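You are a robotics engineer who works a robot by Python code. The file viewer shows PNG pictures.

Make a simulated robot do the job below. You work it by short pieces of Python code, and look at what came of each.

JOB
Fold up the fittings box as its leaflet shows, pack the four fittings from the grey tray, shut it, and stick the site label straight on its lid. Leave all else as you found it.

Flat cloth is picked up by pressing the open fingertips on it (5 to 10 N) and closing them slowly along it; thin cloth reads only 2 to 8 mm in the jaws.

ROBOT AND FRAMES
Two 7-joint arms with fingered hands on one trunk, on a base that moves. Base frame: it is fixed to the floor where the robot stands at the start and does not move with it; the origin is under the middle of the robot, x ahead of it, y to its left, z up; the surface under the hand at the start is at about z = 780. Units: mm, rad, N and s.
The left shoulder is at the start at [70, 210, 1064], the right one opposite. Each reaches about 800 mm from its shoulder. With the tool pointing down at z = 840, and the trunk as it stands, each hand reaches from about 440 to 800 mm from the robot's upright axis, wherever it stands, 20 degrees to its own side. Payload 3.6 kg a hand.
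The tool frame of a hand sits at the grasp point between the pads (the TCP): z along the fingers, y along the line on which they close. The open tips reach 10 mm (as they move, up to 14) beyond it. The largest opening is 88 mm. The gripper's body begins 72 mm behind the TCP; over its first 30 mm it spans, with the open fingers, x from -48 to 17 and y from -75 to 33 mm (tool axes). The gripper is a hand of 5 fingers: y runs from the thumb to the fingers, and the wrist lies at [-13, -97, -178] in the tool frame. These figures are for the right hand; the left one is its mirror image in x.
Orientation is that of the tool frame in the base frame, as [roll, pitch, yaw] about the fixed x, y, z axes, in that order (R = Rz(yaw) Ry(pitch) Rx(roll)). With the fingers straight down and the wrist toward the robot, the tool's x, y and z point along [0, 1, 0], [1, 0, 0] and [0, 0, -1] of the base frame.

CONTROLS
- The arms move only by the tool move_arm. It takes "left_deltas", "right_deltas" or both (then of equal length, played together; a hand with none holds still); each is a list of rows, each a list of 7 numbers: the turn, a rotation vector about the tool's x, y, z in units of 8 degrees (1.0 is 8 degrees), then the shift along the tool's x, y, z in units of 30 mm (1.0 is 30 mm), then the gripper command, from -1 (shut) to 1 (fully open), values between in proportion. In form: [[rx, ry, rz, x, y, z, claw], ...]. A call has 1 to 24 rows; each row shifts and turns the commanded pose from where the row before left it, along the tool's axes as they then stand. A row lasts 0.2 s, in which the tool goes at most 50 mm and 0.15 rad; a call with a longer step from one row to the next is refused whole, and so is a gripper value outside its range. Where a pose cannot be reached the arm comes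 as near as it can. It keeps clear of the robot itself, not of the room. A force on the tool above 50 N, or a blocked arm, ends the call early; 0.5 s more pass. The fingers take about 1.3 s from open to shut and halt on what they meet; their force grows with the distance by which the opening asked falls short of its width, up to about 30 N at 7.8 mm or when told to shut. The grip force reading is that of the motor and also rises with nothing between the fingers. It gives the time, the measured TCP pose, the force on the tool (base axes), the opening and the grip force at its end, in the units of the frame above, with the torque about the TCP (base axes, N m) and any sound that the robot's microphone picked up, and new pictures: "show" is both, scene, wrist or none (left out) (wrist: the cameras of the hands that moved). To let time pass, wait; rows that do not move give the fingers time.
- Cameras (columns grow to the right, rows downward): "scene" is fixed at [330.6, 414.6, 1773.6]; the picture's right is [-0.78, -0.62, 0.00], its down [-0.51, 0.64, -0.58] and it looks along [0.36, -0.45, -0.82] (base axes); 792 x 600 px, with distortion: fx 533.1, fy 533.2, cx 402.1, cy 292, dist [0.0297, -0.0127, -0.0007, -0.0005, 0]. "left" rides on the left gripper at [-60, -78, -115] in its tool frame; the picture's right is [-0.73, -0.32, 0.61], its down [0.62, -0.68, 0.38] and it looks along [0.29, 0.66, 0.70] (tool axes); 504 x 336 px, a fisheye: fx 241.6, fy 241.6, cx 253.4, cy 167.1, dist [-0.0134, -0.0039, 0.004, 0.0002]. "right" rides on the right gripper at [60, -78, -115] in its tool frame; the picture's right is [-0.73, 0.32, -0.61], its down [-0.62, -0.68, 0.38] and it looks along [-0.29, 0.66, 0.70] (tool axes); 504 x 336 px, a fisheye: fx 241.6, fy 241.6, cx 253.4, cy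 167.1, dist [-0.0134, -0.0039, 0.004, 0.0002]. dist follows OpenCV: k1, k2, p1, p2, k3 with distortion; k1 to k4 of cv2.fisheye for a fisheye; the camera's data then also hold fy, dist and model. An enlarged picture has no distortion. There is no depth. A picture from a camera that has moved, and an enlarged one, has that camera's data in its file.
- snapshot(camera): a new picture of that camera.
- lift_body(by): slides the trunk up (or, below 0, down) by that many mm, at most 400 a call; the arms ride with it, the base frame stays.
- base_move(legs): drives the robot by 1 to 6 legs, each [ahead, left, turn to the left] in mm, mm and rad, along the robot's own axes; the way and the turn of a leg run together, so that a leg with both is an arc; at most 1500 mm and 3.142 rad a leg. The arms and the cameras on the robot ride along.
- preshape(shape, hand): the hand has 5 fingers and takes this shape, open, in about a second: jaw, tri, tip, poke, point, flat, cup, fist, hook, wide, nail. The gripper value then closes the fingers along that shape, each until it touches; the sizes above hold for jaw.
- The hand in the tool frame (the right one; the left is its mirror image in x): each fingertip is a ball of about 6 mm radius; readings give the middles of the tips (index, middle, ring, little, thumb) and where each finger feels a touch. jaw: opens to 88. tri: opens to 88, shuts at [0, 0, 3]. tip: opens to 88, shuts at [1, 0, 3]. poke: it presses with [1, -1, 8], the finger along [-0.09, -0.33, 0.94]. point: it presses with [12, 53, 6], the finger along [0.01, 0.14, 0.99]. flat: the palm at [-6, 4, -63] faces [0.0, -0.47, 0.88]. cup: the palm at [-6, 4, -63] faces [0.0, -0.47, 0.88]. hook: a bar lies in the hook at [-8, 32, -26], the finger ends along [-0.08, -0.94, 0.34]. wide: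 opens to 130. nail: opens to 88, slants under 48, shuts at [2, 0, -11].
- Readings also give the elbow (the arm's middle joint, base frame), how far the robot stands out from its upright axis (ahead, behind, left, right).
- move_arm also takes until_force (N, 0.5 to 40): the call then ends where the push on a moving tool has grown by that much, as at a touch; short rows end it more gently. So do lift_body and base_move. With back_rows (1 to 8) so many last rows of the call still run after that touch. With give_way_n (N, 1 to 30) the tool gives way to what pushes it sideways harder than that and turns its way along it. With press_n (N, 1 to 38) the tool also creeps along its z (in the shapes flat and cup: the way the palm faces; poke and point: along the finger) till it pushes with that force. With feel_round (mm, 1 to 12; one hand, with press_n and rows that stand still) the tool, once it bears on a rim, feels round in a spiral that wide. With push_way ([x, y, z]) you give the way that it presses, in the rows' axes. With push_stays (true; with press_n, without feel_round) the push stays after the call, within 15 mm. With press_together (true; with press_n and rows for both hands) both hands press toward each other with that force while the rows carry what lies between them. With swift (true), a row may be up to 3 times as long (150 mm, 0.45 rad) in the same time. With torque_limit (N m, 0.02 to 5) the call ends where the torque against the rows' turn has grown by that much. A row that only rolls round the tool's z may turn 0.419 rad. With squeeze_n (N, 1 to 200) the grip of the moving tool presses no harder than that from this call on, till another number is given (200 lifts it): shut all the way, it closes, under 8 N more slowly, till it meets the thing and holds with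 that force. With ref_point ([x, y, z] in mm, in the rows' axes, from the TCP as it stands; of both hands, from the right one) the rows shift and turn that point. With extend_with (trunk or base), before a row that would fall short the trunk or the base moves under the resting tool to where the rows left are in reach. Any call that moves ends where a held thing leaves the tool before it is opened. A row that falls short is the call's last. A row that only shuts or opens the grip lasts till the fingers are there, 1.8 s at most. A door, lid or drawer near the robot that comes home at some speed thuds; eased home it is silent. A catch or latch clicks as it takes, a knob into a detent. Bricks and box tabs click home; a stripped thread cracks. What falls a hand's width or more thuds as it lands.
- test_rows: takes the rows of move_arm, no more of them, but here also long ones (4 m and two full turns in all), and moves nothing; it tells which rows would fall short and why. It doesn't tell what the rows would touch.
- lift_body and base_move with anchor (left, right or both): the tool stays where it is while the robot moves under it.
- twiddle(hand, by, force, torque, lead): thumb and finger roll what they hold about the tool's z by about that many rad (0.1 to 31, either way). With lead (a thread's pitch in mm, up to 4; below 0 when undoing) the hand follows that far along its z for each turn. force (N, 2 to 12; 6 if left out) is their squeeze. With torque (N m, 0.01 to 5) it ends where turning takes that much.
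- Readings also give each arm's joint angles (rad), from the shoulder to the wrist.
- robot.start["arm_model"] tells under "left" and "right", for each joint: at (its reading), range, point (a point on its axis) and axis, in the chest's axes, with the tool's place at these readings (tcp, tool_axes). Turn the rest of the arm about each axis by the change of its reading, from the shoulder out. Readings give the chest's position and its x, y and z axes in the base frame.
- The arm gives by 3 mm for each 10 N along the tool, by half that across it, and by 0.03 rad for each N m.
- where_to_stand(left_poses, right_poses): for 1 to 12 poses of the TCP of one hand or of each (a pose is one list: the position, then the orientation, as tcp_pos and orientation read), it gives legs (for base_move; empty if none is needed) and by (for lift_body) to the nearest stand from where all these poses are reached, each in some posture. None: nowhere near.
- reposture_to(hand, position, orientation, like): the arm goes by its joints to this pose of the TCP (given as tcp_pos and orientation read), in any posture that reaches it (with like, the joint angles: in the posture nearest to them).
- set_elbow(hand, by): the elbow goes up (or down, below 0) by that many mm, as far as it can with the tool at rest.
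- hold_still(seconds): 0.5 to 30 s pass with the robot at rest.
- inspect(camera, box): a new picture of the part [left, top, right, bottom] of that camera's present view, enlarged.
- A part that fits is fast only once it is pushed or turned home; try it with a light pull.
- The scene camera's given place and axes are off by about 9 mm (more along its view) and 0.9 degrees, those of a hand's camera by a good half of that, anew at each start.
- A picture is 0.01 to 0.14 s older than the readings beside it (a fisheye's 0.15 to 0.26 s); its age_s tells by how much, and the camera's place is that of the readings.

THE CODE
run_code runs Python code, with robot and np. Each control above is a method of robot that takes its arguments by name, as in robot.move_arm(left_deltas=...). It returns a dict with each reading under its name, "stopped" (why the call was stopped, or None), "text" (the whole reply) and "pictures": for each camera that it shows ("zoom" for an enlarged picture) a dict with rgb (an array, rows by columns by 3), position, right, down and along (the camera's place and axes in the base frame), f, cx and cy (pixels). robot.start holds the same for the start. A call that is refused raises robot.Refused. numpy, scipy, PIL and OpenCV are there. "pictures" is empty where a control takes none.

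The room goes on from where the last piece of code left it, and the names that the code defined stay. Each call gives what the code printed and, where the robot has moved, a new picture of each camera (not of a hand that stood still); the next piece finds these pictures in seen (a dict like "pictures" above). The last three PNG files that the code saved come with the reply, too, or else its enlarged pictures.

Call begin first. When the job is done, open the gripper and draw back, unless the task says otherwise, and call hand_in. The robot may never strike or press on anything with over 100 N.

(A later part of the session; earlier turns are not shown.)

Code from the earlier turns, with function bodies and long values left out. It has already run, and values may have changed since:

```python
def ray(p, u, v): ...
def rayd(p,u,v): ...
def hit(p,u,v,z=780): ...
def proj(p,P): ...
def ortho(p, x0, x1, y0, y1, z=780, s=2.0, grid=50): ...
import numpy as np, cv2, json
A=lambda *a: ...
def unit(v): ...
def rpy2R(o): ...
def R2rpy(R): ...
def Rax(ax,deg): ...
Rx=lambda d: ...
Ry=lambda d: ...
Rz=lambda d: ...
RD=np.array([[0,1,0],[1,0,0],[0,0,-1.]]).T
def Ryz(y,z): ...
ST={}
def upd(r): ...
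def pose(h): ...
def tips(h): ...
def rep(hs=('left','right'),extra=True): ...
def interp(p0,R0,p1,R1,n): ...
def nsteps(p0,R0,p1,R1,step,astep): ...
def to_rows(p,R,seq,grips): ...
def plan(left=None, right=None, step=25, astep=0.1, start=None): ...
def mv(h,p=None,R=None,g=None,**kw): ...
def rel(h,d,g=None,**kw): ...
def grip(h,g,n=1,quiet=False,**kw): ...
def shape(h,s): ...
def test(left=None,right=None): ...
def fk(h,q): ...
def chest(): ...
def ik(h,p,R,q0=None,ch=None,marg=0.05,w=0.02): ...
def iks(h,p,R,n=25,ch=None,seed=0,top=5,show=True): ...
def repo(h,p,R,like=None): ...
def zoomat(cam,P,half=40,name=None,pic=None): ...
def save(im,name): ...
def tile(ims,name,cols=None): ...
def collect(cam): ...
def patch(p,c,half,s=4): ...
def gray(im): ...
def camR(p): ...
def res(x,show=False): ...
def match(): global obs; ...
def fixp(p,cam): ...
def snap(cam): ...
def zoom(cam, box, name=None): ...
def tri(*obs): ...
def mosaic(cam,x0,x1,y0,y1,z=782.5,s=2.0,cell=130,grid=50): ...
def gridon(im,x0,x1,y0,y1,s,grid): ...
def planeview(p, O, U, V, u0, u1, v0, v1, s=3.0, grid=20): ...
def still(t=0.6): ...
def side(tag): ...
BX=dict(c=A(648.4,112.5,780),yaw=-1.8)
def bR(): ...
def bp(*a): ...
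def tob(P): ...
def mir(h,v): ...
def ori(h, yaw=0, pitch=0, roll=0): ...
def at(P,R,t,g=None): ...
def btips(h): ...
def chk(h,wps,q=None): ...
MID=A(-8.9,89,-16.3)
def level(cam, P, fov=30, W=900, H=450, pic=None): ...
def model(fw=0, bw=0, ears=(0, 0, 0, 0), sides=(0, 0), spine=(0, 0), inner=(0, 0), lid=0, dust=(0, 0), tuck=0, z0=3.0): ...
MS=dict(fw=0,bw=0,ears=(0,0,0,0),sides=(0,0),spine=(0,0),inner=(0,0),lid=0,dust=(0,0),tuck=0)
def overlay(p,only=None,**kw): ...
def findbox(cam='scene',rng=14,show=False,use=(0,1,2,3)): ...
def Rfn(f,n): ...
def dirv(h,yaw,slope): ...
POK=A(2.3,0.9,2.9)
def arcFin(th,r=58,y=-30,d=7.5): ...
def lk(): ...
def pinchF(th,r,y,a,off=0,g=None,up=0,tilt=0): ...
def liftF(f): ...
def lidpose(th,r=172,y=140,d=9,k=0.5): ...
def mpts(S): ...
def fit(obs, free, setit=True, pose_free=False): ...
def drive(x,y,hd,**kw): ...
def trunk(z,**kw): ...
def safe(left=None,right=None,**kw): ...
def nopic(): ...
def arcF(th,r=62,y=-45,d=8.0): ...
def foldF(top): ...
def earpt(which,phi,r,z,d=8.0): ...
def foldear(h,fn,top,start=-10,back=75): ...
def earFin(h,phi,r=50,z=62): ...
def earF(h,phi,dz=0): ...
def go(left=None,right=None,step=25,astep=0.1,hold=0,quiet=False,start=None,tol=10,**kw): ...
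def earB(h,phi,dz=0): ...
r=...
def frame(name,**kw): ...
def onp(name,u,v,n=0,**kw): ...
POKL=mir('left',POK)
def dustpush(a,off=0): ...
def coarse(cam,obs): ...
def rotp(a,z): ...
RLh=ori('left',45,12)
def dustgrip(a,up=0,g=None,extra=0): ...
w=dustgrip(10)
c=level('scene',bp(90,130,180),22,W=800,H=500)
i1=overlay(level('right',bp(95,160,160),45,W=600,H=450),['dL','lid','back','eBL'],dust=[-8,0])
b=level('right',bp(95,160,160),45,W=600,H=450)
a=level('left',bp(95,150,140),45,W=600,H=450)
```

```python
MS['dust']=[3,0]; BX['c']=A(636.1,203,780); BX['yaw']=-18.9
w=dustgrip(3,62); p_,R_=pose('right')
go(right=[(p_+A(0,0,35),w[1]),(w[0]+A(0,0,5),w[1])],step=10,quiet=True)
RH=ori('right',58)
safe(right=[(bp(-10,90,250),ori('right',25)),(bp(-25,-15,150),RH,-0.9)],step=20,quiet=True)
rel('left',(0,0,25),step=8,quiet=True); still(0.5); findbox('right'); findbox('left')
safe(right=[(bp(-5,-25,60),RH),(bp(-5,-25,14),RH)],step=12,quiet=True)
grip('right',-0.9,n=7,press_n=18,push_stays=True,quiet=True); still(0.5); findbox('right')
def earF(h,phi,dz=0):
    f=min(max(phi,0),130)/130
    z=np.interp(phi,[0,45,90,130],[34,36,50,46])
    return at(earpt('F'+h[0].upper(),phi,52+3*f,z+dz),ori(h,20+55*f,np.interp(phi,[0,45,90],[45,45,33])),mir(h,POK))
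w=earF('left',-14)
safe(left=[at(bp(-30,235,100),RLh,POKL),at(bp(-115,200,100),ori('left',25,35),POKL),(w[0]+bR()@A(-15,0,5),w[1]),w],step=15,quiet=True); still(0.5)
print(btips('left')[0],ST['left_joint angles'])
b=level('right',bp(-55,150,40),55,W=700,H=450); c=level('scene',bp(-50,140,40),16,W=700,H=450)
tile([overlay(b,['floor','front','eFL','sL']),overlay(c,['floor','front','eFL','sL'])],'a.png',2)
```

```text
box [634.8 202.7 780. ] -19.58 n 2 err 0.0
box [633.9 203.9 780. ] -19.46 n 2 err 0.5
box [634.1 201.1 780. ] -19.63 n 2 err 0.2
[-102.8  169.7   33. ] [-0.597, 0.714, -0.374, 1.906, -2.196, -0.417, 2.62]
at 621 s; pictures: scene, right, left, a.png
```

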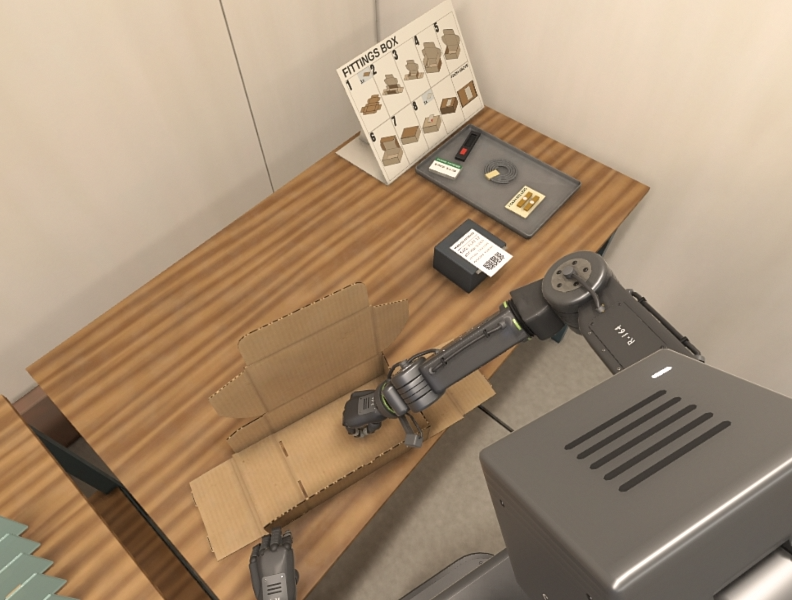

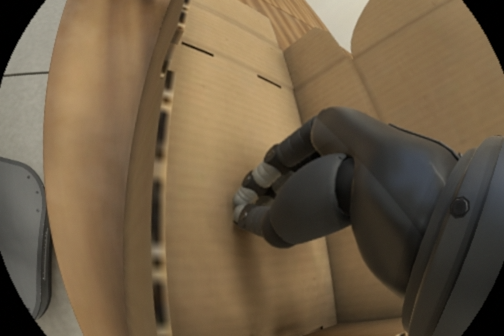

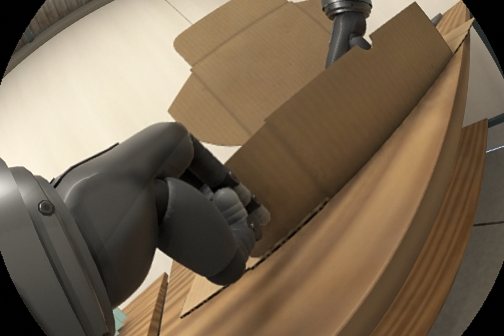

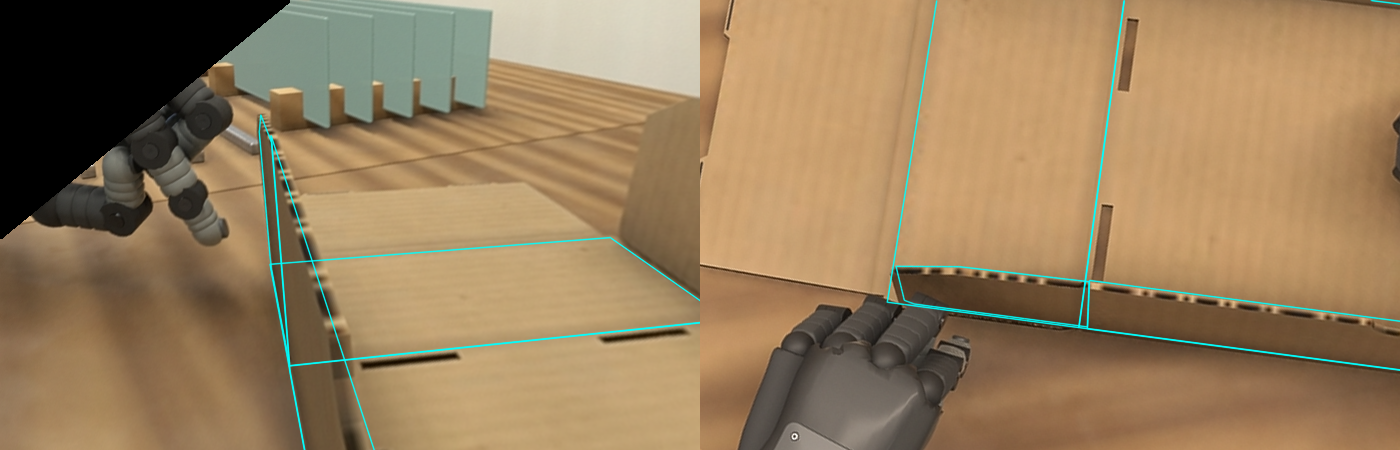

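```python
print(test(left=[earF('left',t) for t in(0,30,60,90,110,131)]))
ims=[]
for ts in((0,15,30,45),(60,75,90),(105,118,131)):
    r=go(left=[earF('left',t) for t in ts],step=4,quiet=True,until_force=3); still(0.6); print(ts[-1],ST['left_mean force'],ST.get('left_touch'),btips('left')[0],ST['left_joint angles'])
    ims.append(overlay(level('right',bp(-50,130,40),55,W=600,H=400),['floor','front','eFL'],ears=[ts[-1],89.5,0,98]))
    if r['stopped']: break
if not r['stopped']:
    R_=pose('left')[1]
    go(left=[at(earpt('FL',t,55,46-(130-t)*0.08),R_,POKL) for t in(115,100,85,70)],step=8,quiet=True); still(0.8); findbox('right')
    MS['ears'][0]=90
    b=level('right',bp(-50,130,40),55,W=600,H=400); c=level('scene',bp(-40,120,40),12,W=600,H=400)
    ims+=[overlay(b,['floor','front','eFL']),overlay(c,['floor','front','eFL'])]
tile(ims,'a.png',3)
```

```text
left hand would fall short: row 5, 6 (row 5: joint 3, 7 at its end (1 is at the shoulder); short by 12.0 mm and 0.105 rad; another posture of the arm reaches the last pose; with extend_with the robot looks for a place from which the rows are in reach)
left fingertips at the last pose, as now bent (base frame): [[633.0, 298.0, 826.0], [645.0, 322.0, 859.0], [658.0, 328.0, 864.0], [669.0, 331.0, 868.0], [632.0, 321.0, 855.0]]
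45 [-0.76, 0.73, -0.51] [[-4.2, 5.2, 9.9], None, None, None, None] [-49.3 164.3  36.3] [0.005, 1.047, -0.955, 1.726, -2.293, -0.532, 3.023]
90 [0.57, 0.55, -0.09] [[-7.3, 7.4, -9.3], None, None, None, None] [-30.6 134.9  47.5] [1.318, 0.955, -2.412, 1.735, -1.883, -0.623, 3.014]
L p[651.1, 326.0, 830.4] o[2.568, -0.008, 0.166] F[0.4, 0.5, -0.1] w0.1 gf0.1
  > left_touch: [[-5.2, 5.7, 2.6], -, -, -, -]
  > left hand out of reach, approached as far as the arm can: row 3 (row 3: joint 3, 7 at its end (1 is at the shoulder); short by 3.0 mm and 0.035 rad)
  > right_still pressing with: 18
  > right_touch: [[7.3, 3.4, 7.2], [-7.7, 3.6, 9.3], -, -, [1.5, -6.0, 7.7]]
  > left joints allow a turn about the tool's z of: [0.0, -2.618]
Traceback (most recent call last):
  File "code79", line 4, in <module>
    r=go(left=[earF('left',t) for t in ts],step=4,quiet=True,until_force=3); still(0.6); print(ts[-1],ST['left_mean force'],ST.get('left_touch'),btips('left')[0],ST['left_joint angles'])
RuntimeError: left off by 31.0 mm 14.2 deg
at 631 s; pictures: scene, left, 1092_zoom.png, 1096_zoom.png
```

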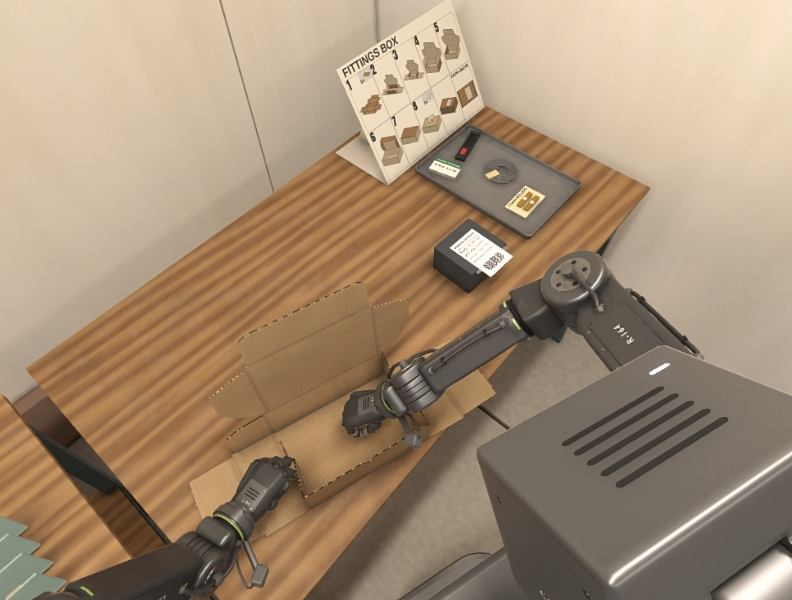

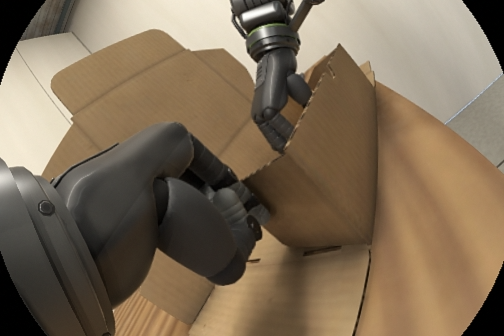

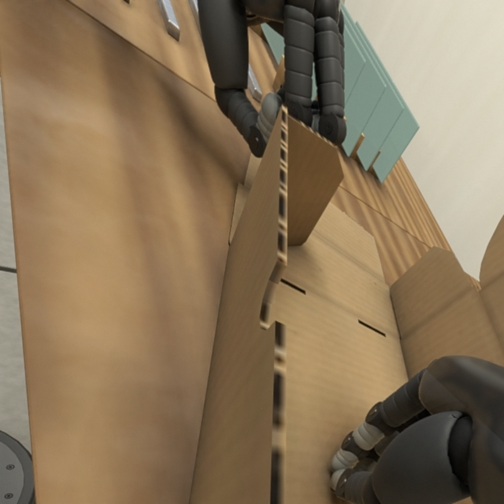

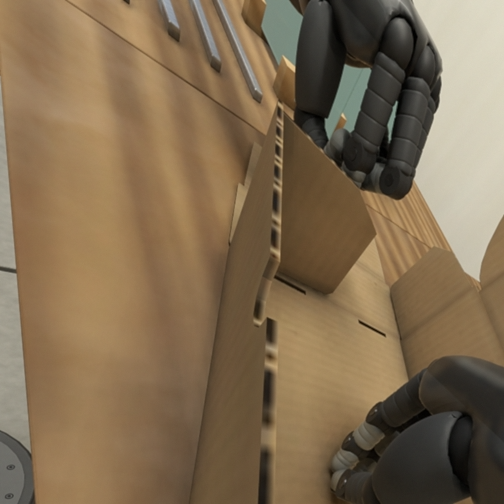

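```python
p_,R_=pose('left')
go(left=[(p_+bR()@A(-10,35,0),R_)],step=8,quiet=True)
safe(left=[(bp(-70,230,130),ori('left',45,25)),(bp(-100,230,200),ori('left',35,15))],step=15,astep=0.07,quiet=True); print(ST['left_joint angles'])
o=iks('left',bp(-90,210,200),ori('left',45,10),n=12,top=6)
chk('left',[earF('left',t) for t in(60,90,131)]+[earB('left',t) for t in(-8,50,90,135)],[1.0,1.2,-1.5,2.2,0.8,-0.4,0.3])
```

```text
L p[650.1, 338.7, 830.8] o[2.571, -0.015, 0.172] F[-0.4, 0.8, 0.1] w0.1 gf0.1
  > left_touch: [[-5.6, -0.7, 2.4], -, -, -, -]
  > left hand out of reach, approached as far as the arm can: row 3 (row 3: joint 3, 7 at its end (1 is at the shoulder); short by 9.0 mm and 0.017 rad)
  > right_still pressing with: 18
  > right_touch: [[7.0, 4.1, 7.1], [-6.7, 4.5, 8.9], -, -, [1.6, -5.8, 8.0]]
  > left joints allow a turn about the tool's z of: [0.0, -2.618]
Traceback (most recent call last):
  File "code80", line 2, in <module>
    go(left=[(p_+bR()@A(-10,35,0),R_)],step=8,quiet=True)
    ~~^^^^^^^^^^^^^^^^^^^^^^^^^^^^^^^^^^^^^^^^^^^^^^^^^^^
RuntimeError: left off by 23.9 mm 0.6 deg
at 632 s; pictures: scene, left
```

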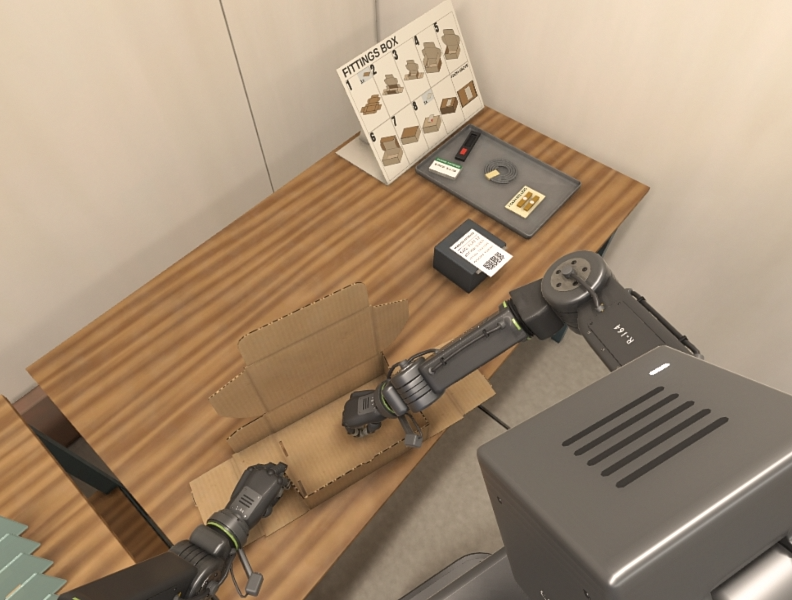

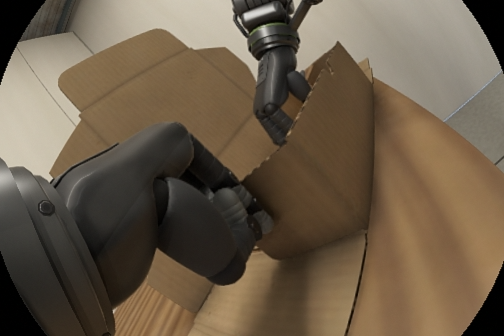

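```python
print(btips('left')[0])
W=[at(earpt('FL',65,55,52),ori('left',42,33),POKL),at(earpt('FL',45,58,56),ori('left',30,33),POKL),at(bp(-55,200,130),ori('left',20,25),POKL),at(bp(-60,220,200),ori('left',10,15),POKL)]
print(test(left=W))
safe(left=W,step=10,astep=0.07,quiet=True); print(ST['left_joint angles'])
o=iks('left',bp(-60,210,200),ori('left',30,10),n=12,top=6)
chk('left',[earF('left',t) for t in(60,90,131)]+[earB('left',t) for t in(-8,50,90,135)],[1.0,1.2,-1.5,2.2,0.8,-0.4,0.3])
```

```text
[-37.  138.5  46.9]
left hand would fall short: row 4 (row 4: joint 4 at its end (1 is at the shoulder); short by 13.0 mm and 0.035 rad; the last pose is in reach with the trunk moved by 50.0 mm; with extend_with the robot looks for a place from which the rows are in reach)
left fingertips at the last pose, as now bent (base frame): [[644.0, 432.0, 981.0], [643.0, 444.0, 1020.0], [645.0, 459.0, 1027.0], [648.0, 469.0, 1032.0], [638.0, 433.0, 1015.0]]
NOT MOVED: left hand would fall short: row 4 (row 4: joint 4 at its end (1 is at the shoulder); short by 13.0 mm and 0.035 rad; the last pose is in reach with the trunk moved by 50.0 mm; with extend_with the robot looks for a place from which the rows are in reach)
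left fingertips at the last pose, as now bent (base frame): [[644.0, 432.0, 981.0], [643.0, 444.0, 1020.0], [645.0, 459.0, 1027.0], [648.0, 469.0, 1032.0], [638.0, 433.0, 1015.0]]
Traceback (most recent call last):
  File "code81", line 4, in <module>
    safe(left=W,step=10,astep=0.07,quiet=True); print(ST['left_joint angles'])
    ~~~~^^^^^^^^^^^^^^^^^^^^^^^^^^^^^^^^^^^^^^
RuntimeError: reach
at 632 s; pictures: scene
```

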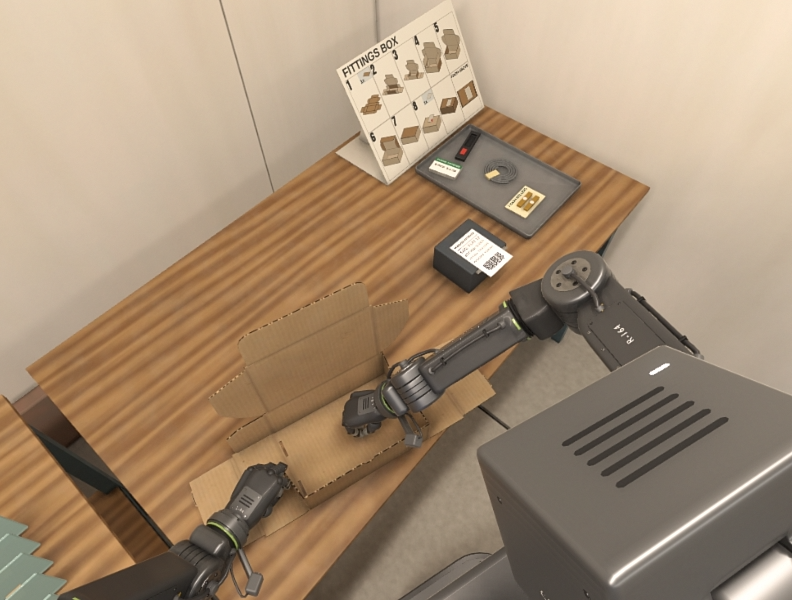

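```python
W[-1]=at(bp(-10,310,170),ori('left',25,30),POKL)
safe(left=W,step=10,astep=0.07,quiet=True); q0=A(ST['left_joint angles']); print(q0)
def jpath(h,q0,q1,n=9):
    c,C=chest(); out=[]
    for s in np.linspace(0,1,n):
        a,B,P,_=fk(h,q0+(q1-q0)*s); out.append(tob(C@a+c))
    return np.round(out)
p_,R_=pose('left')
q1,e,ea,_=ik('left',p_,R_,[q0[0],q0[1],q0[2],q0[3],q0[4]+np.pi,-q0[5],q0[6]-np.pi]); print(q1,e); print(jpath('left',q0,q1))
chk('left',[earF('left',t) for t in(60,90,131)]+[earB('left',t) for t in(-8,50,90,135)],q1)
```

```text
[ 1.3  1.6 -2.   2.1 -1.6 -0.2  2.8]
[ 1.3  1.6 -2.   2.   1.6  0.2 -0.3] 0.0016279384363729749
[[-14. 314. 172.]
 [-18. 325. 158.]
 [-27. 328. 146.]
 [-37. 322. 139.]
 [-43. 313. 139.]
 [-43. 304. 145.]
 [-36. 299. 155.]
 [-25. 302. 165.]
 [-12. 314. 172.]]
[0.92, 1.09, -2.05, 1.74, 1.31, 0.74, -0.3] err 0.0 0.0 marg 0.52 elb [ 540.  702. 1133.] wr [581. 540. 893.]
[1.18, 1.02, -2.2, 1.74, 1.1, 0.52, -0.04] err 0.0 0.0 marg 0.36 elb [ 571.  681. 1160.] wr [628. 511. 928.]
[1.34, 0.81, -2.42, 1.6, 0.85, 0.66, 0.23] err 0.0 0.0 marg 0.15 elb [ 608.  624. 1172.] wr [661. 477. 924.]
[1.17, 0.41, -2.2, 0.43, 0.01, 1.36, 1.22] err 27.7 10.6 marg 0.05 elb [ 614.  506. 1116.] wr [854. 461. 954.]
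[1.14, 0.52, -2.11, 0.61, 0.0, 1.36, 1.21] err 6.7 3.0 marg 0.05 elb [ 611.  539. 1113.] wr [829. 479. 928.]
[1.15, 0.86, -1.96, 1.35, 0.01, 0.71, 0.93] err 0.0 0.0 marg 0.6 elb [ 593.  637. 1145.] wr [739. 481. 945.]
[1.09, 0.79, -1.89, 1.35, 0.08, 0.6, 0.9] err 0.0 0.0 marg 0.67 elb [ 595.  617. 1128.] wr [725. 439. 935.]
at 639 s; pictures: scene, left
```

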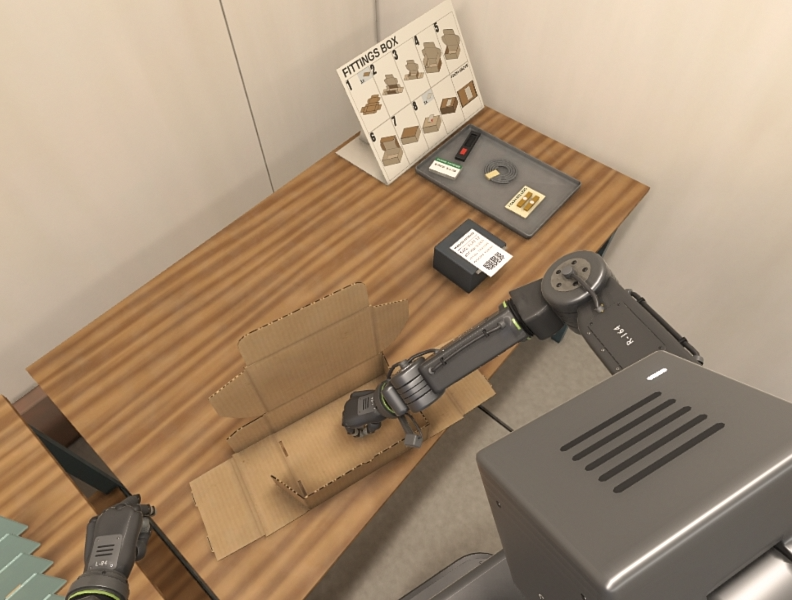

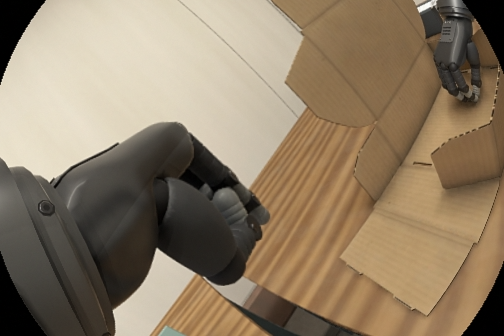

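```python
np.set_printoptions(precision=2)
repo('left',p_,R_,q1); still(0.5); findbox('right')
w=earF('left',45)
safe(left=[at(bp(-50,220,120),ori('left',45,35),POKL),at(earpt('FL',42,56,52),ori('left',42,36),POKL)],step=15,astep=0.07,quiet=True)
def earF2(h,phi):
    f=min(max(phi,0),130)/130
    return at(earpt('F'+h[0].upper(),phi,50+5*f,56-10*f),ori(h,20+55*f,33),mir(h,POK))
print(test(left=[earF2('left',t) for t in(60,90,110,131)]))
r=go(left=[earF2('left',t) for t in(60,75,90,105,118,131)],step=4,quiet=True,until_force=3); still(0.6); print(ST['left_mean force'],ST.get('left_touch'),btips('left')[0],ST['left_joint angles'])
ims=[overlay(level('right',bp(-50,130,40),55,W=600,H=400),['floor','front','eFL'],ears=[131,89.5,0,98])]
R_=pose('left')[1]
go(left=[at(earpt('FL',t,55,46-(130-t)*0.08),R_,POKL) for t in(115,100,85,70)],step=8,quiet=True); still(0.8); findbox('right')
MS['ears'][0]=90
b=level('right',bp(-50,130,40),55,W=600,H=400); c=level('scene',bp(-40,120,40),12,W=600,H=400)
ims+=[overlay(b,['floor','front','eFL']),overlay(c,['floor','front','eFL'])]
tile(ims,'a.png',3)
```

```text
ik [1.27, 1.64, -1.96, 2.05, 1.59, 0.22, -0.32] 0.0 0.0
L p[728.5, 501.0, 951.4] o[2.621, 0.0, 0.788] F[0.0, 0.5, 0.2] w0.1 gf0.0
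  > right_still pressing with: 18
  > right_touch: [[7.8, 3.9, 7.5], [-5.2, 3.8, 9.1], -, -, [2.7, -6.1, 7.4]]
[1.461, 1.642, -2.162, 2.037, 1.541, 0.225, -0.288]
box [635.79 202.08 780.  ] -19.63 n 2 err 0.2
every row is in reach
left fingertips at the last pose, as now bent (base frame): [[635.0, 300.0, 825.0], [646.0, 325.0, 859.0], [660.0, 331.0, 864.0], [670.0, 333.0, 868.0], [633.0, 323.0, 855.0]]
[0.71, 0.68, -0.08] [[-8.1, 5.2, -10.2], None, None, None, None] [-36.4 100.9  45.5] [1.23, 0.871, -2.251, 1.585, 0.665, 0.613, 0.337]
box [636.2  201.81 780.  ] -19.46 n 2 err 0.1
at 657 s; pictures: scene, left, a.png
```

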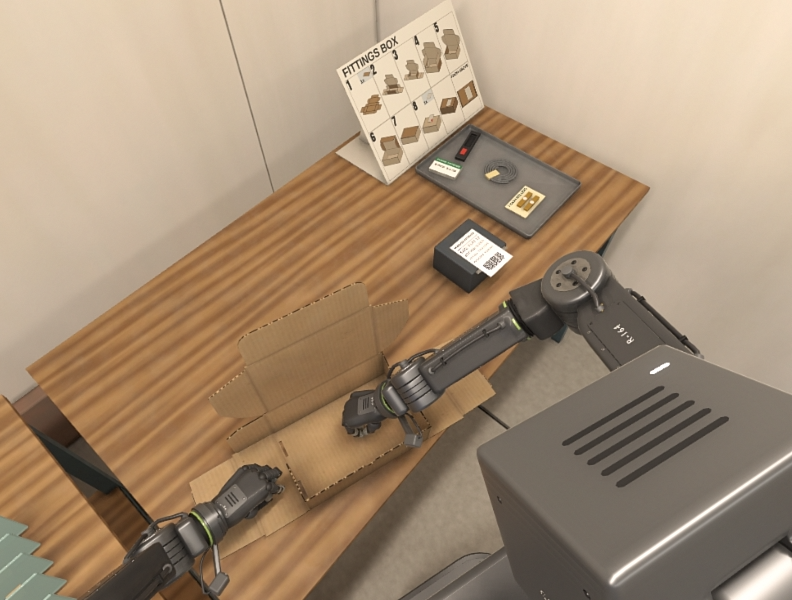

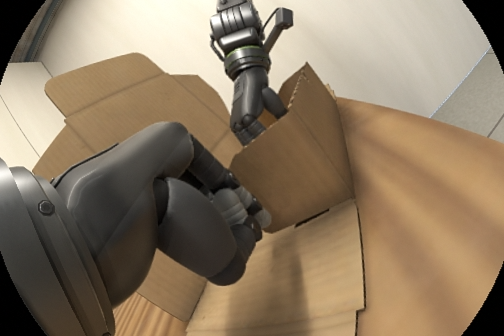

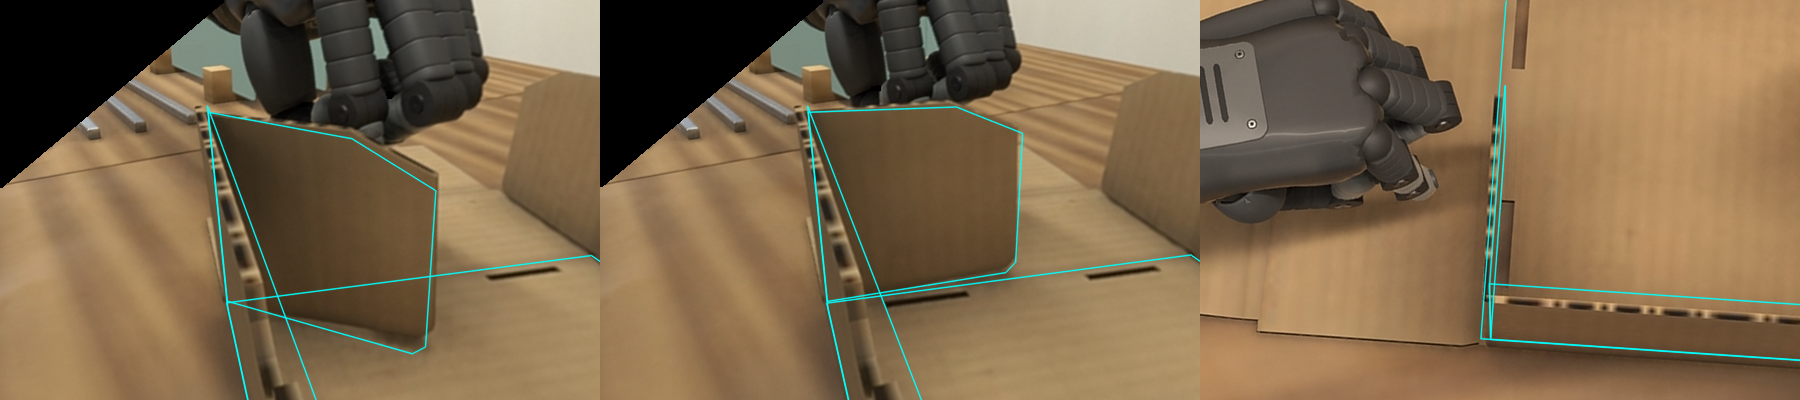

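```python
MS['ears'][0]=88.5; MS['fw']=86
p_,R_=pose('left')
go(left=[(p_+bR()@A(0,25,10),R_),at(bp(10,225,110),ori('left',75,25),POKL)],step=12,astep=0.07,quiet=True)
rel('right',(0,0,18),step=8,quiet=True)
trunk(1165,anchor='both'); still(0.5); findbox('right')
go(right=[(bp(-5,-25,14),RH)],step=8,quiet=True); grip('right',-0.9,n=7,press_n=18,push_stays=True,quiet=True); still(0.5); findbox('right')
def earB(h,phi,dz=0):
    f=min(max(phi,0),130)/130
    z=np.interp(phi,[0,50,90,130],[28,33,50,47]); ro=np.interp(phi,[0,50,90],[20,20,0])
    return at(earpt('B'+h[0].upper(),phi,60+4*f,z+dz,8),ori(h,86-9*f,20+10*f,ro),mir(h,POK))
w=earB('left',-9)
W=[(w[0]+bR()@A(-20,45,60),w[1]),(w[0]+bR()@A(0,35,20),w[1]),(w[0]+bR()@A(0,28,0),w[1]),w]
print(test(left=W+[earB('left',t) for t in(20,50,90,133)])); chk('left',W)
```

```text
R p[618.7, 182.7, 797.8] o[-3.141, 0.001, 2.255] F[0.2, -0.5, -0.3] w6.5 gf0.1
  stopped: stopped in row 3 (right hand): the held thing left the tool; the commanded pose is now the measured one
  > right joints allow a turn about the tool's z of: [1.047, -0.349]
  > stopped in row 3 (right hand): the held thing left the tool; the commanded pose is now the measured one
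chest [200.9, 326.3, 1168.3] None
box [635.56 200.84 780.  ] -19.29 n 2 err 0.1
box [636.95 202.07 780.  ] -19.46 n 2 err 0.5
left hand would fall short: row 1, 2, 3, 4, 5 (row 1: joint 6 at its end (1 is at the shoulder); short by 10.0 mm and 0.07 rad; another posture of the arm reaches the last pose; with extend_with the robot looks for a place from which the rows are in reach)
left fingertips at the last pose, as now bent (base frame): [[692.0, 273.0, 825.0], [704.0, 293.0, 860.0], [718.0, 298.0, 866.0], [729.0, 300.0, 870.0], [691.0, 292.0, 856.0]]
[1.56, 0.68, -2.34, 0.88, -0.0, 1.36, 1.35] err 9.3 4.7 marg 0.05 elb [ 632.  582. 1144.] wr [875. 510. 999.]
[1.42, 0.59, -2.27, 0.71, 0.0, 1.36, 1.32] err 14.2 6.7 marg 0.05 elb [ 634.  555. 1110.] wr [880. 494. 964.]
[1.37, 0.56, -2.25, 0.65, 0.0, 1.36, 1.3] err 14.9 6.7 marg 0.05 elb [ 632.  545. 1095.] wr [877. 488. 945.]
[1.35, 0.51, -2.23, 0.63, 0.0, 1.36, 1.33] err 11.5 5.2 marg 0.05 elb [ 633.  530. 1090.] wr [876. 462. 942.]
at 666 s; pictures: scene, right, left, 1137_zoom.png, 1142_zoom.png, 1143_zoom.png
```

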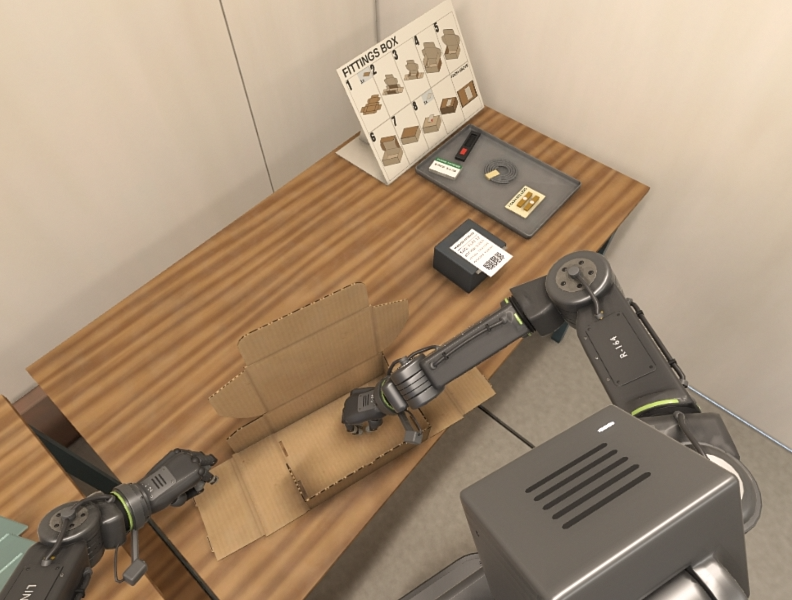

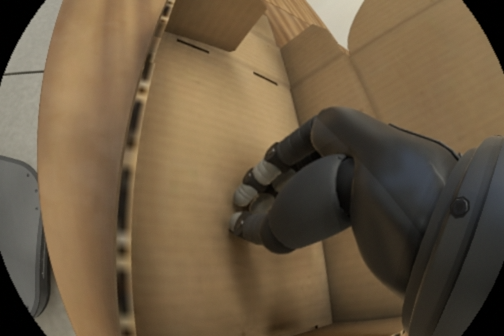

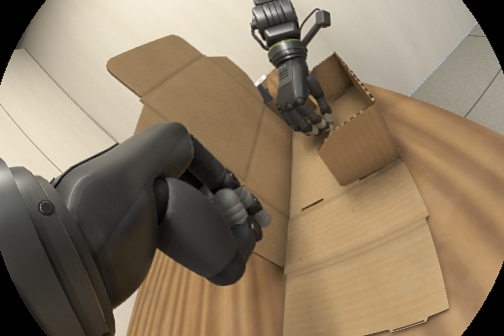

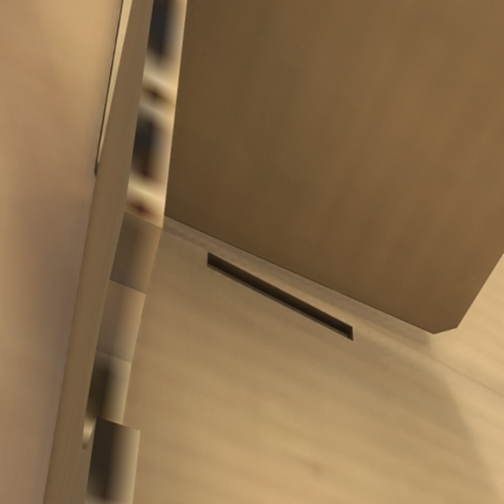

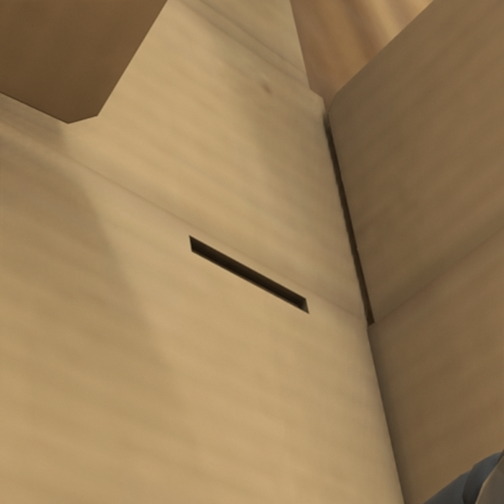

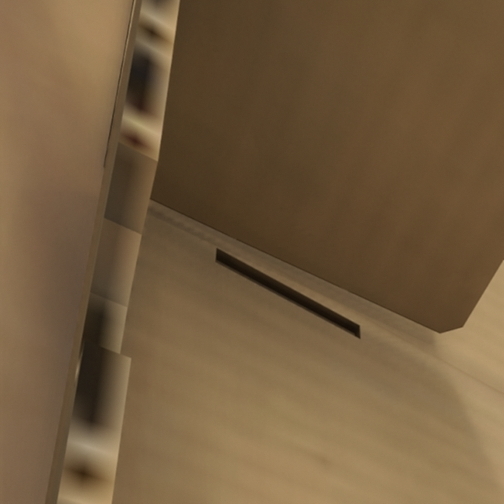

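```python
def earB(h,phi,dz=0):
    f=min(max(phi,0),130)/130
    z=np.interp(phi,[0,50,90,130],[28,33,50,47]); ro=np.interp(phi,[0,50,90],[16,18,0])
    return at(earpt('B'+h[0].upper(),phi,61+3*f,z+dz,8),ori(h,np.interp(phi,[0,40,130],[73,80,77]),20+10*f,ro),mir(h,POK))
w=earB('left',-9)
W=[(w[0]+bR()@A(-25,40,50),w[1]),(w[0]+bR()@A(-3,32,10),w[1]),(w[0]+bR()@A(0,26,0),w[1]),w]
t=test(left=W+[earB('left',t) for t in(20,50,90,133)]); print(t)
if 'every row' in t:
    go(left=W,step=10,astep=0.07,quiet=True); still(0.5); print(btips('left')[0])
    ims=[overlay(level('left',bp(80,170,40),70,W=600,H=400),['floor','back','eBL','dL','sL'])]
    for ts in((5,15,30),(40,50)):
        r=go(left=[earB('left',t) for t in ts],step=4,quiet=True,until_force=3); still(0.6); print(ts[-1],ST['left_mean force'],ST.get('left_touch'),btips('left')[0])
        ims.append(overlay(level('right',bp(45,130,60),55,W=600,H=400),['floor','back','eBL','dL','eFL'],ears=[88.5,89.5,ts[-1],98]))
        if r['stopped']: break
    tile(ims,'a.png',3)
```

```text
every row is in reach
left fingertips at the last pose, as now bent (base frame): [[692.0, 273.0, 825.0], [704.0, 293.0, 860.0], [718.0, 298.0, 866.0], [729.0, 300.0, 870.0], [691.0, 292.0, 856.0]]
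[ 97.5 180.8  26.7]
30 [0.96, 0.3, -0.06] [[-5.3, 4.6, 4.8], None, None, None, None] [ 61.  176.4  31.5]
50 [0.59, 0.18, -0.01] [[-6.3, 9.6, -10.6], None, None, None, None] [ 37.1 168.4  34.7]
at 678 s; pictures: scene, left, a.png
```

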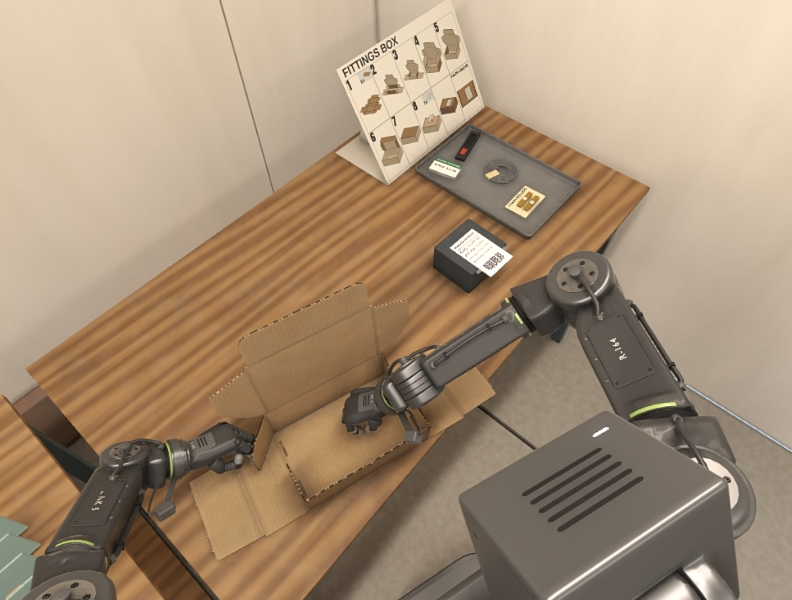

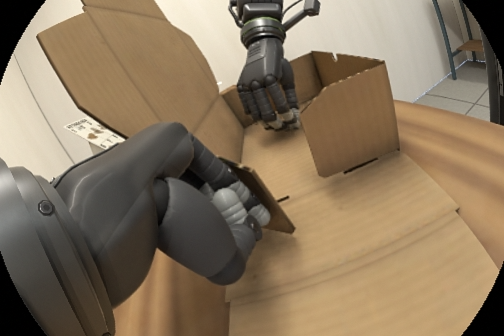

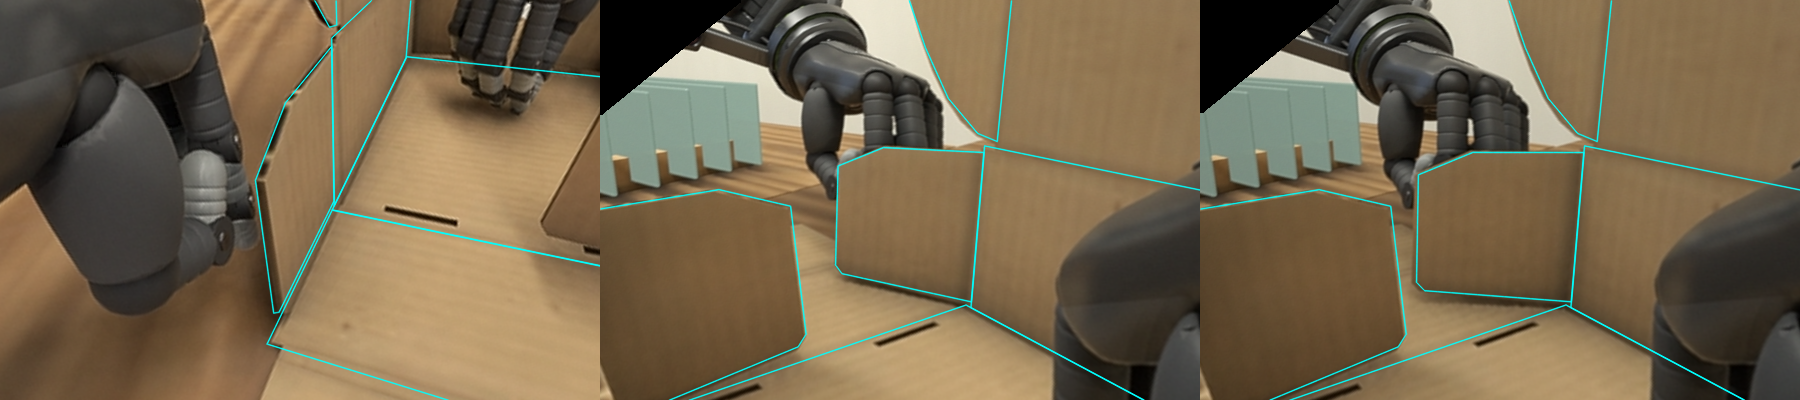

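```python
r=go(left=[earB('left',t) for t in(62,75,90,105,118,132)],step=4,quiet=True,until_force=3); still(0.6); print(ST['left_mean force'],ST.get('left_touch'),btips('left')[0])
R_=pose('left')[1]
go(left=[at(earpt('BL',t,64,47-(130-t)*0.1),R_,POKL) for t in(115,100,85,70)],step=8,quiet=True)
p_,R_=pose('left'); go(left=[(p_+bR()@A(-5,25,15),R_),(p_+bR()@A(-30,45,75),R_)],step=12,quiet=True); still(0.6); findbox('right')
MS['ears'][2]=90
b=level('right',bp(20,130,50),55,W=600,H=450); c=level('scene',bp(10,110,50),14,W=600,H=450); a=level('left',bp(10,120,40),50,W=600,H=450)
tile([overlay(b,['floor','back','eBL','dL','eFL']),overlay(c,['floor','back','eBL','dL','eFL','front']),overlay(a,['floor','back','eBL','dL','eFL','front'])],'a.png',3)
```

```text
[-0.81, 1.0, 2.16] [None, [11.1, 15.8, -19.7], None, None, None] [29.5 84.8 46.6]
box [635.3  202.65 780.  ] -19.46 n 2 err 0.2
at 691 s; pictures: scene, left, a.png
```

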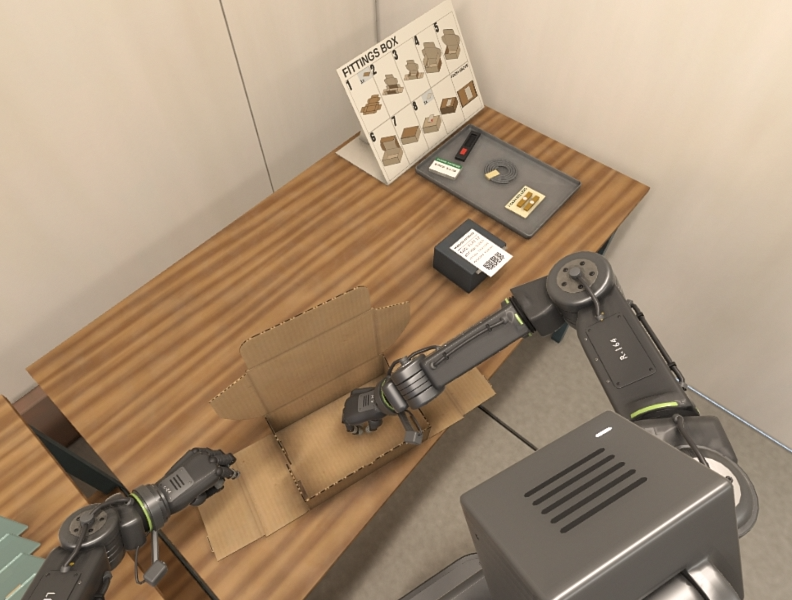

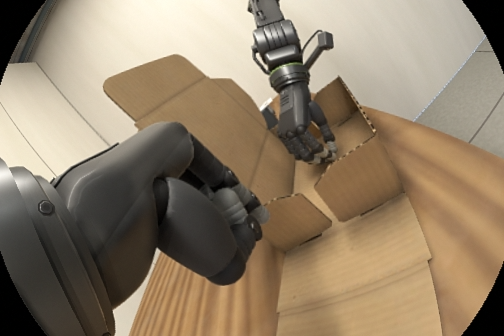

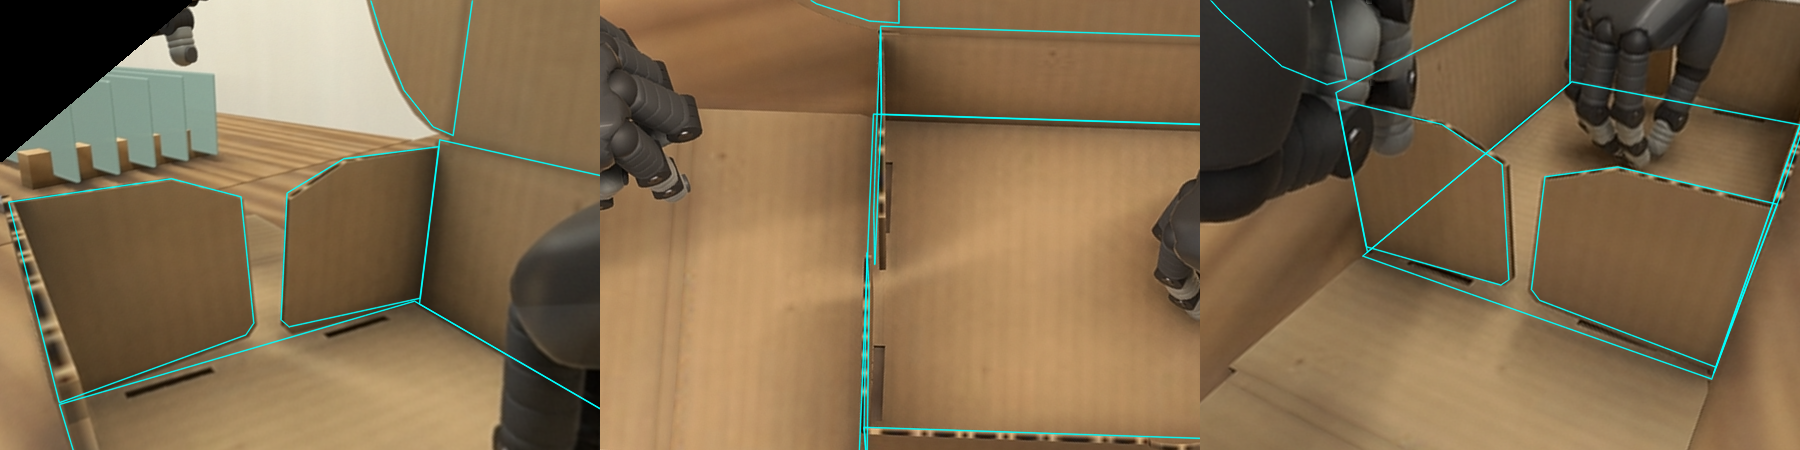

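```python
MS['ears'][2]=93; MS['bw']=88
grip('right',-0.7,quiet=True)
go(right=[(bp(-8,-25,70),RH),(bp(-25,-50,140),ori('right',50))],step=12,quiet=True)
trunk(1215)
c_=bp(-470,-85,0); drive(c_[0],c_[1],BX['yaw']); shape('left','jaw'); still(0.5); findbox('right'); findbox('left'); rep(extra=False); print(tob(pose('left')[0]),tob(pose('right')[0]))
def sidept(h,u,z,x): return bp(x,(124+u)*(1 if h=='left' else -1),z)
def flatS(h,u,z,x,yaw,pit=18): return at(sidept(h,u,z,x),ori(h,yaw,pit),mir(h,MID))
def jawS(h,p,D,zt,x=-8,ut=9,yaw=90):
    R=ori(h,yaw,p); T=sidept(h,ut,zt,x); w=max(D-12.5,0); return (T+R[:,1]*D/2-R[:,2]*2,R,w/44-1)
chk('right',[flatS('right',144,-12,-62,40),flatS('right',100,100,-30,65),flatS('right',-60,108,-10,75)]+[jawS('right',*q) for q in((60,90,62),(45,85,62),(20,80,62),(0,70,62),(0,22,35))],[0.6,0.9,-1.4,2.1,0.1,-0.8,0.8])
nopic()
```

```text
chest [201.4, 326.2, 1214.1] None
base [163.3, 280.7, -0.345] None
box [636.49 202.11 780.  ] -18.95 n 2 err 0.0
box [636.16 201.67 780.  ] -19.96 n 2 err 0.3
L p[665.3, 346.9, 952.8] o[2.622, 0.0, -0.092] F[0.2, 0.6, 0.5] w81.6 gf0.0
R p[560.0, 118.1, 969.5] o[-3.138, -0.001, 2.114] F[0.2, 0.2, -0.1] w15.3 gf0.0
[-22.2  146.45 172.8 ] [ -43.05 -104.55  189.5 ]
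[-0.25, 1.04, -0.68, 1.86, -0.06, -0.03, 0.72] err 0.0 0.0 marg 0.66 elb [  55. -179. 1045.] wr [ 275. -110.  864.]
[0.5, 1.26, -1.15, 1.93, -1.05, 0.38, 1.89] err 0.1 0.1 marg 0.58 elb [ 127. -234. 1116.] wr [ 374. -162.  976.]
[0.72, 0.84, -1.26, 1.85, -1.65, 0.52, 2.47] err 0.0 0.0 marg 0.53 elb [ 237. -194. 1052.] wr [478. -43. 984.]
[0.4, 0.41, -0.59, 1.25, -0.83, 1.22, 1.35] err 0.0 0.0 marg 0.19 elb [249. -89. 958.] wr [533. -96. 887.]
[0.46, 0.49, -0.71, 1.41, -1.04, 1.05, 1.57] err 0.0 0.0 marg 0.37 elb [ 251. -113.  974.] wr [539. -81. 931.]
[0.62, 0.53, -0.9, 1.57, -1.53, 0.98, 2.08] err 0.0 0.0 marg 0.43 elb [ 280. -130. 1000.] wr [556. -33. 991.]
[0.76, 0.46, -1.05, 1.6, -1.86, 1.14, 2.41] err 0.0 0.0 marg 0.27 elb [ 316. -122. 1018.] wr [ 574.   17. 1022.]
[0.72, 0.51, -1.05, 1.56, -1.83, 1.1, 2.32] err 0.0 0.0 marg 0.31 elb [ 301. -129. 1013.] wr [566.  -6. 995.]
at 703 s; pictures: scene, right, left
```

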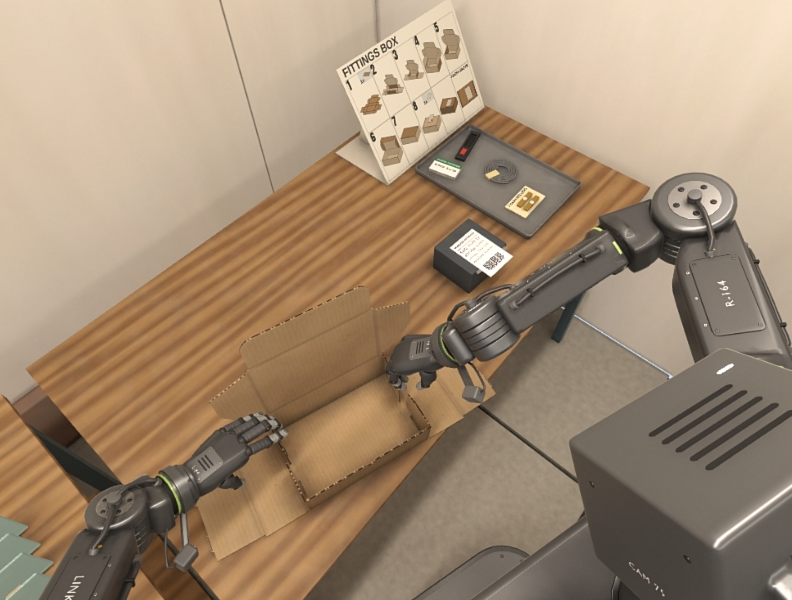

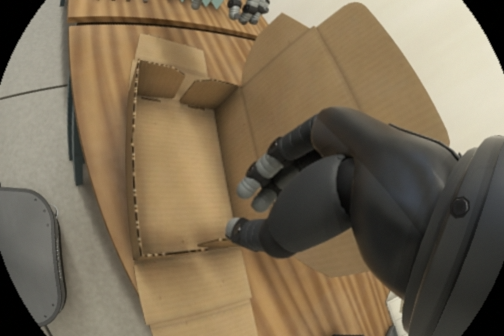

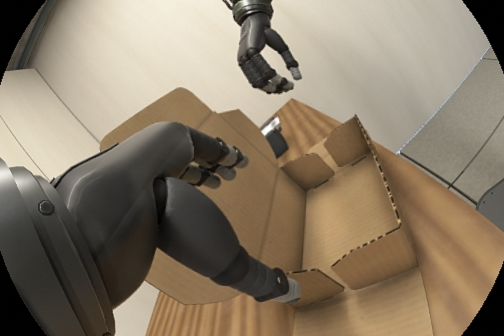

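```python
BX['yaw']=-19.45
RL=ori('left',58)
safe(right=[(bp(-60,-200,150),ori('right',40,10))],step=20,quiet=True); shape('right','flat')
safe(left=[(bp(-15,70,140),RL,-0.8),(bp(-5,50,60),RL),(bp(-5,50,14),RL)],step=15,quiet=True)
grip('left',-0.8,n=7,press_n=18,push_stays=True,quiet=True); still(0.5); findbox('left'); print(btips('left')[[0,4]])
W=[flatS('right',140,70,-70,35),flatS('right',146,30,-105,35),flatS('right',146,-14,-105,35),flatS('right',146,-14,-64,35)]
print(np.round(W[-1][0]+W[-1][1]@MID))
print(test(right=W+[flatS('right',140,30,-55,42),flatS('right',100,100,-30,60),flatS('right',0,140,-15,70),flatS('right',-60,108,-10,72)]))
safe(right=W[:3],step=15,astep=0.07,quiet=True); go(right=W[3:],step=6,until_force=3,quiet=True); still(0.5); print(np.round(tips('right')),ST['right_joint angles'])
b=level('right',sidept('right',130,0,-60),60,W=700,H=450); c=level('scene',sidept('right',130,0,-60),16,W=700,H=450)
tile([overlay(b,['sR','iR']),overlay(c,['sR','iR'])],'a.png',2)
```

```text
box [635.21 201.87 780.  ] -19.96 n 2 err 0.3
[[-3.  38.   8.8]
 [-8.6 57.5  9.8]]
[483. -30. 766.]
every row is in reach
right fingertips at the last pose, as now bent (base frame): [[585.0, 152.0, 889.0], [605.0, 147.0, 885.0], [615.0, 129.0, 887.0], [616.0, 102.0, 892.0], [542.0, 137.0, 895.0]]
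[[470. -15. 767.]
 [483. -30. 764.]
 [480. -51. 766.]
 [465. -74. 770.]
 [427.  -2. 774.]] [0.641, 1.168, -1.864, 1.897, -1.176, -0.541, 2.176]
at 726 s; pictures: scene, right, left, a.png
```

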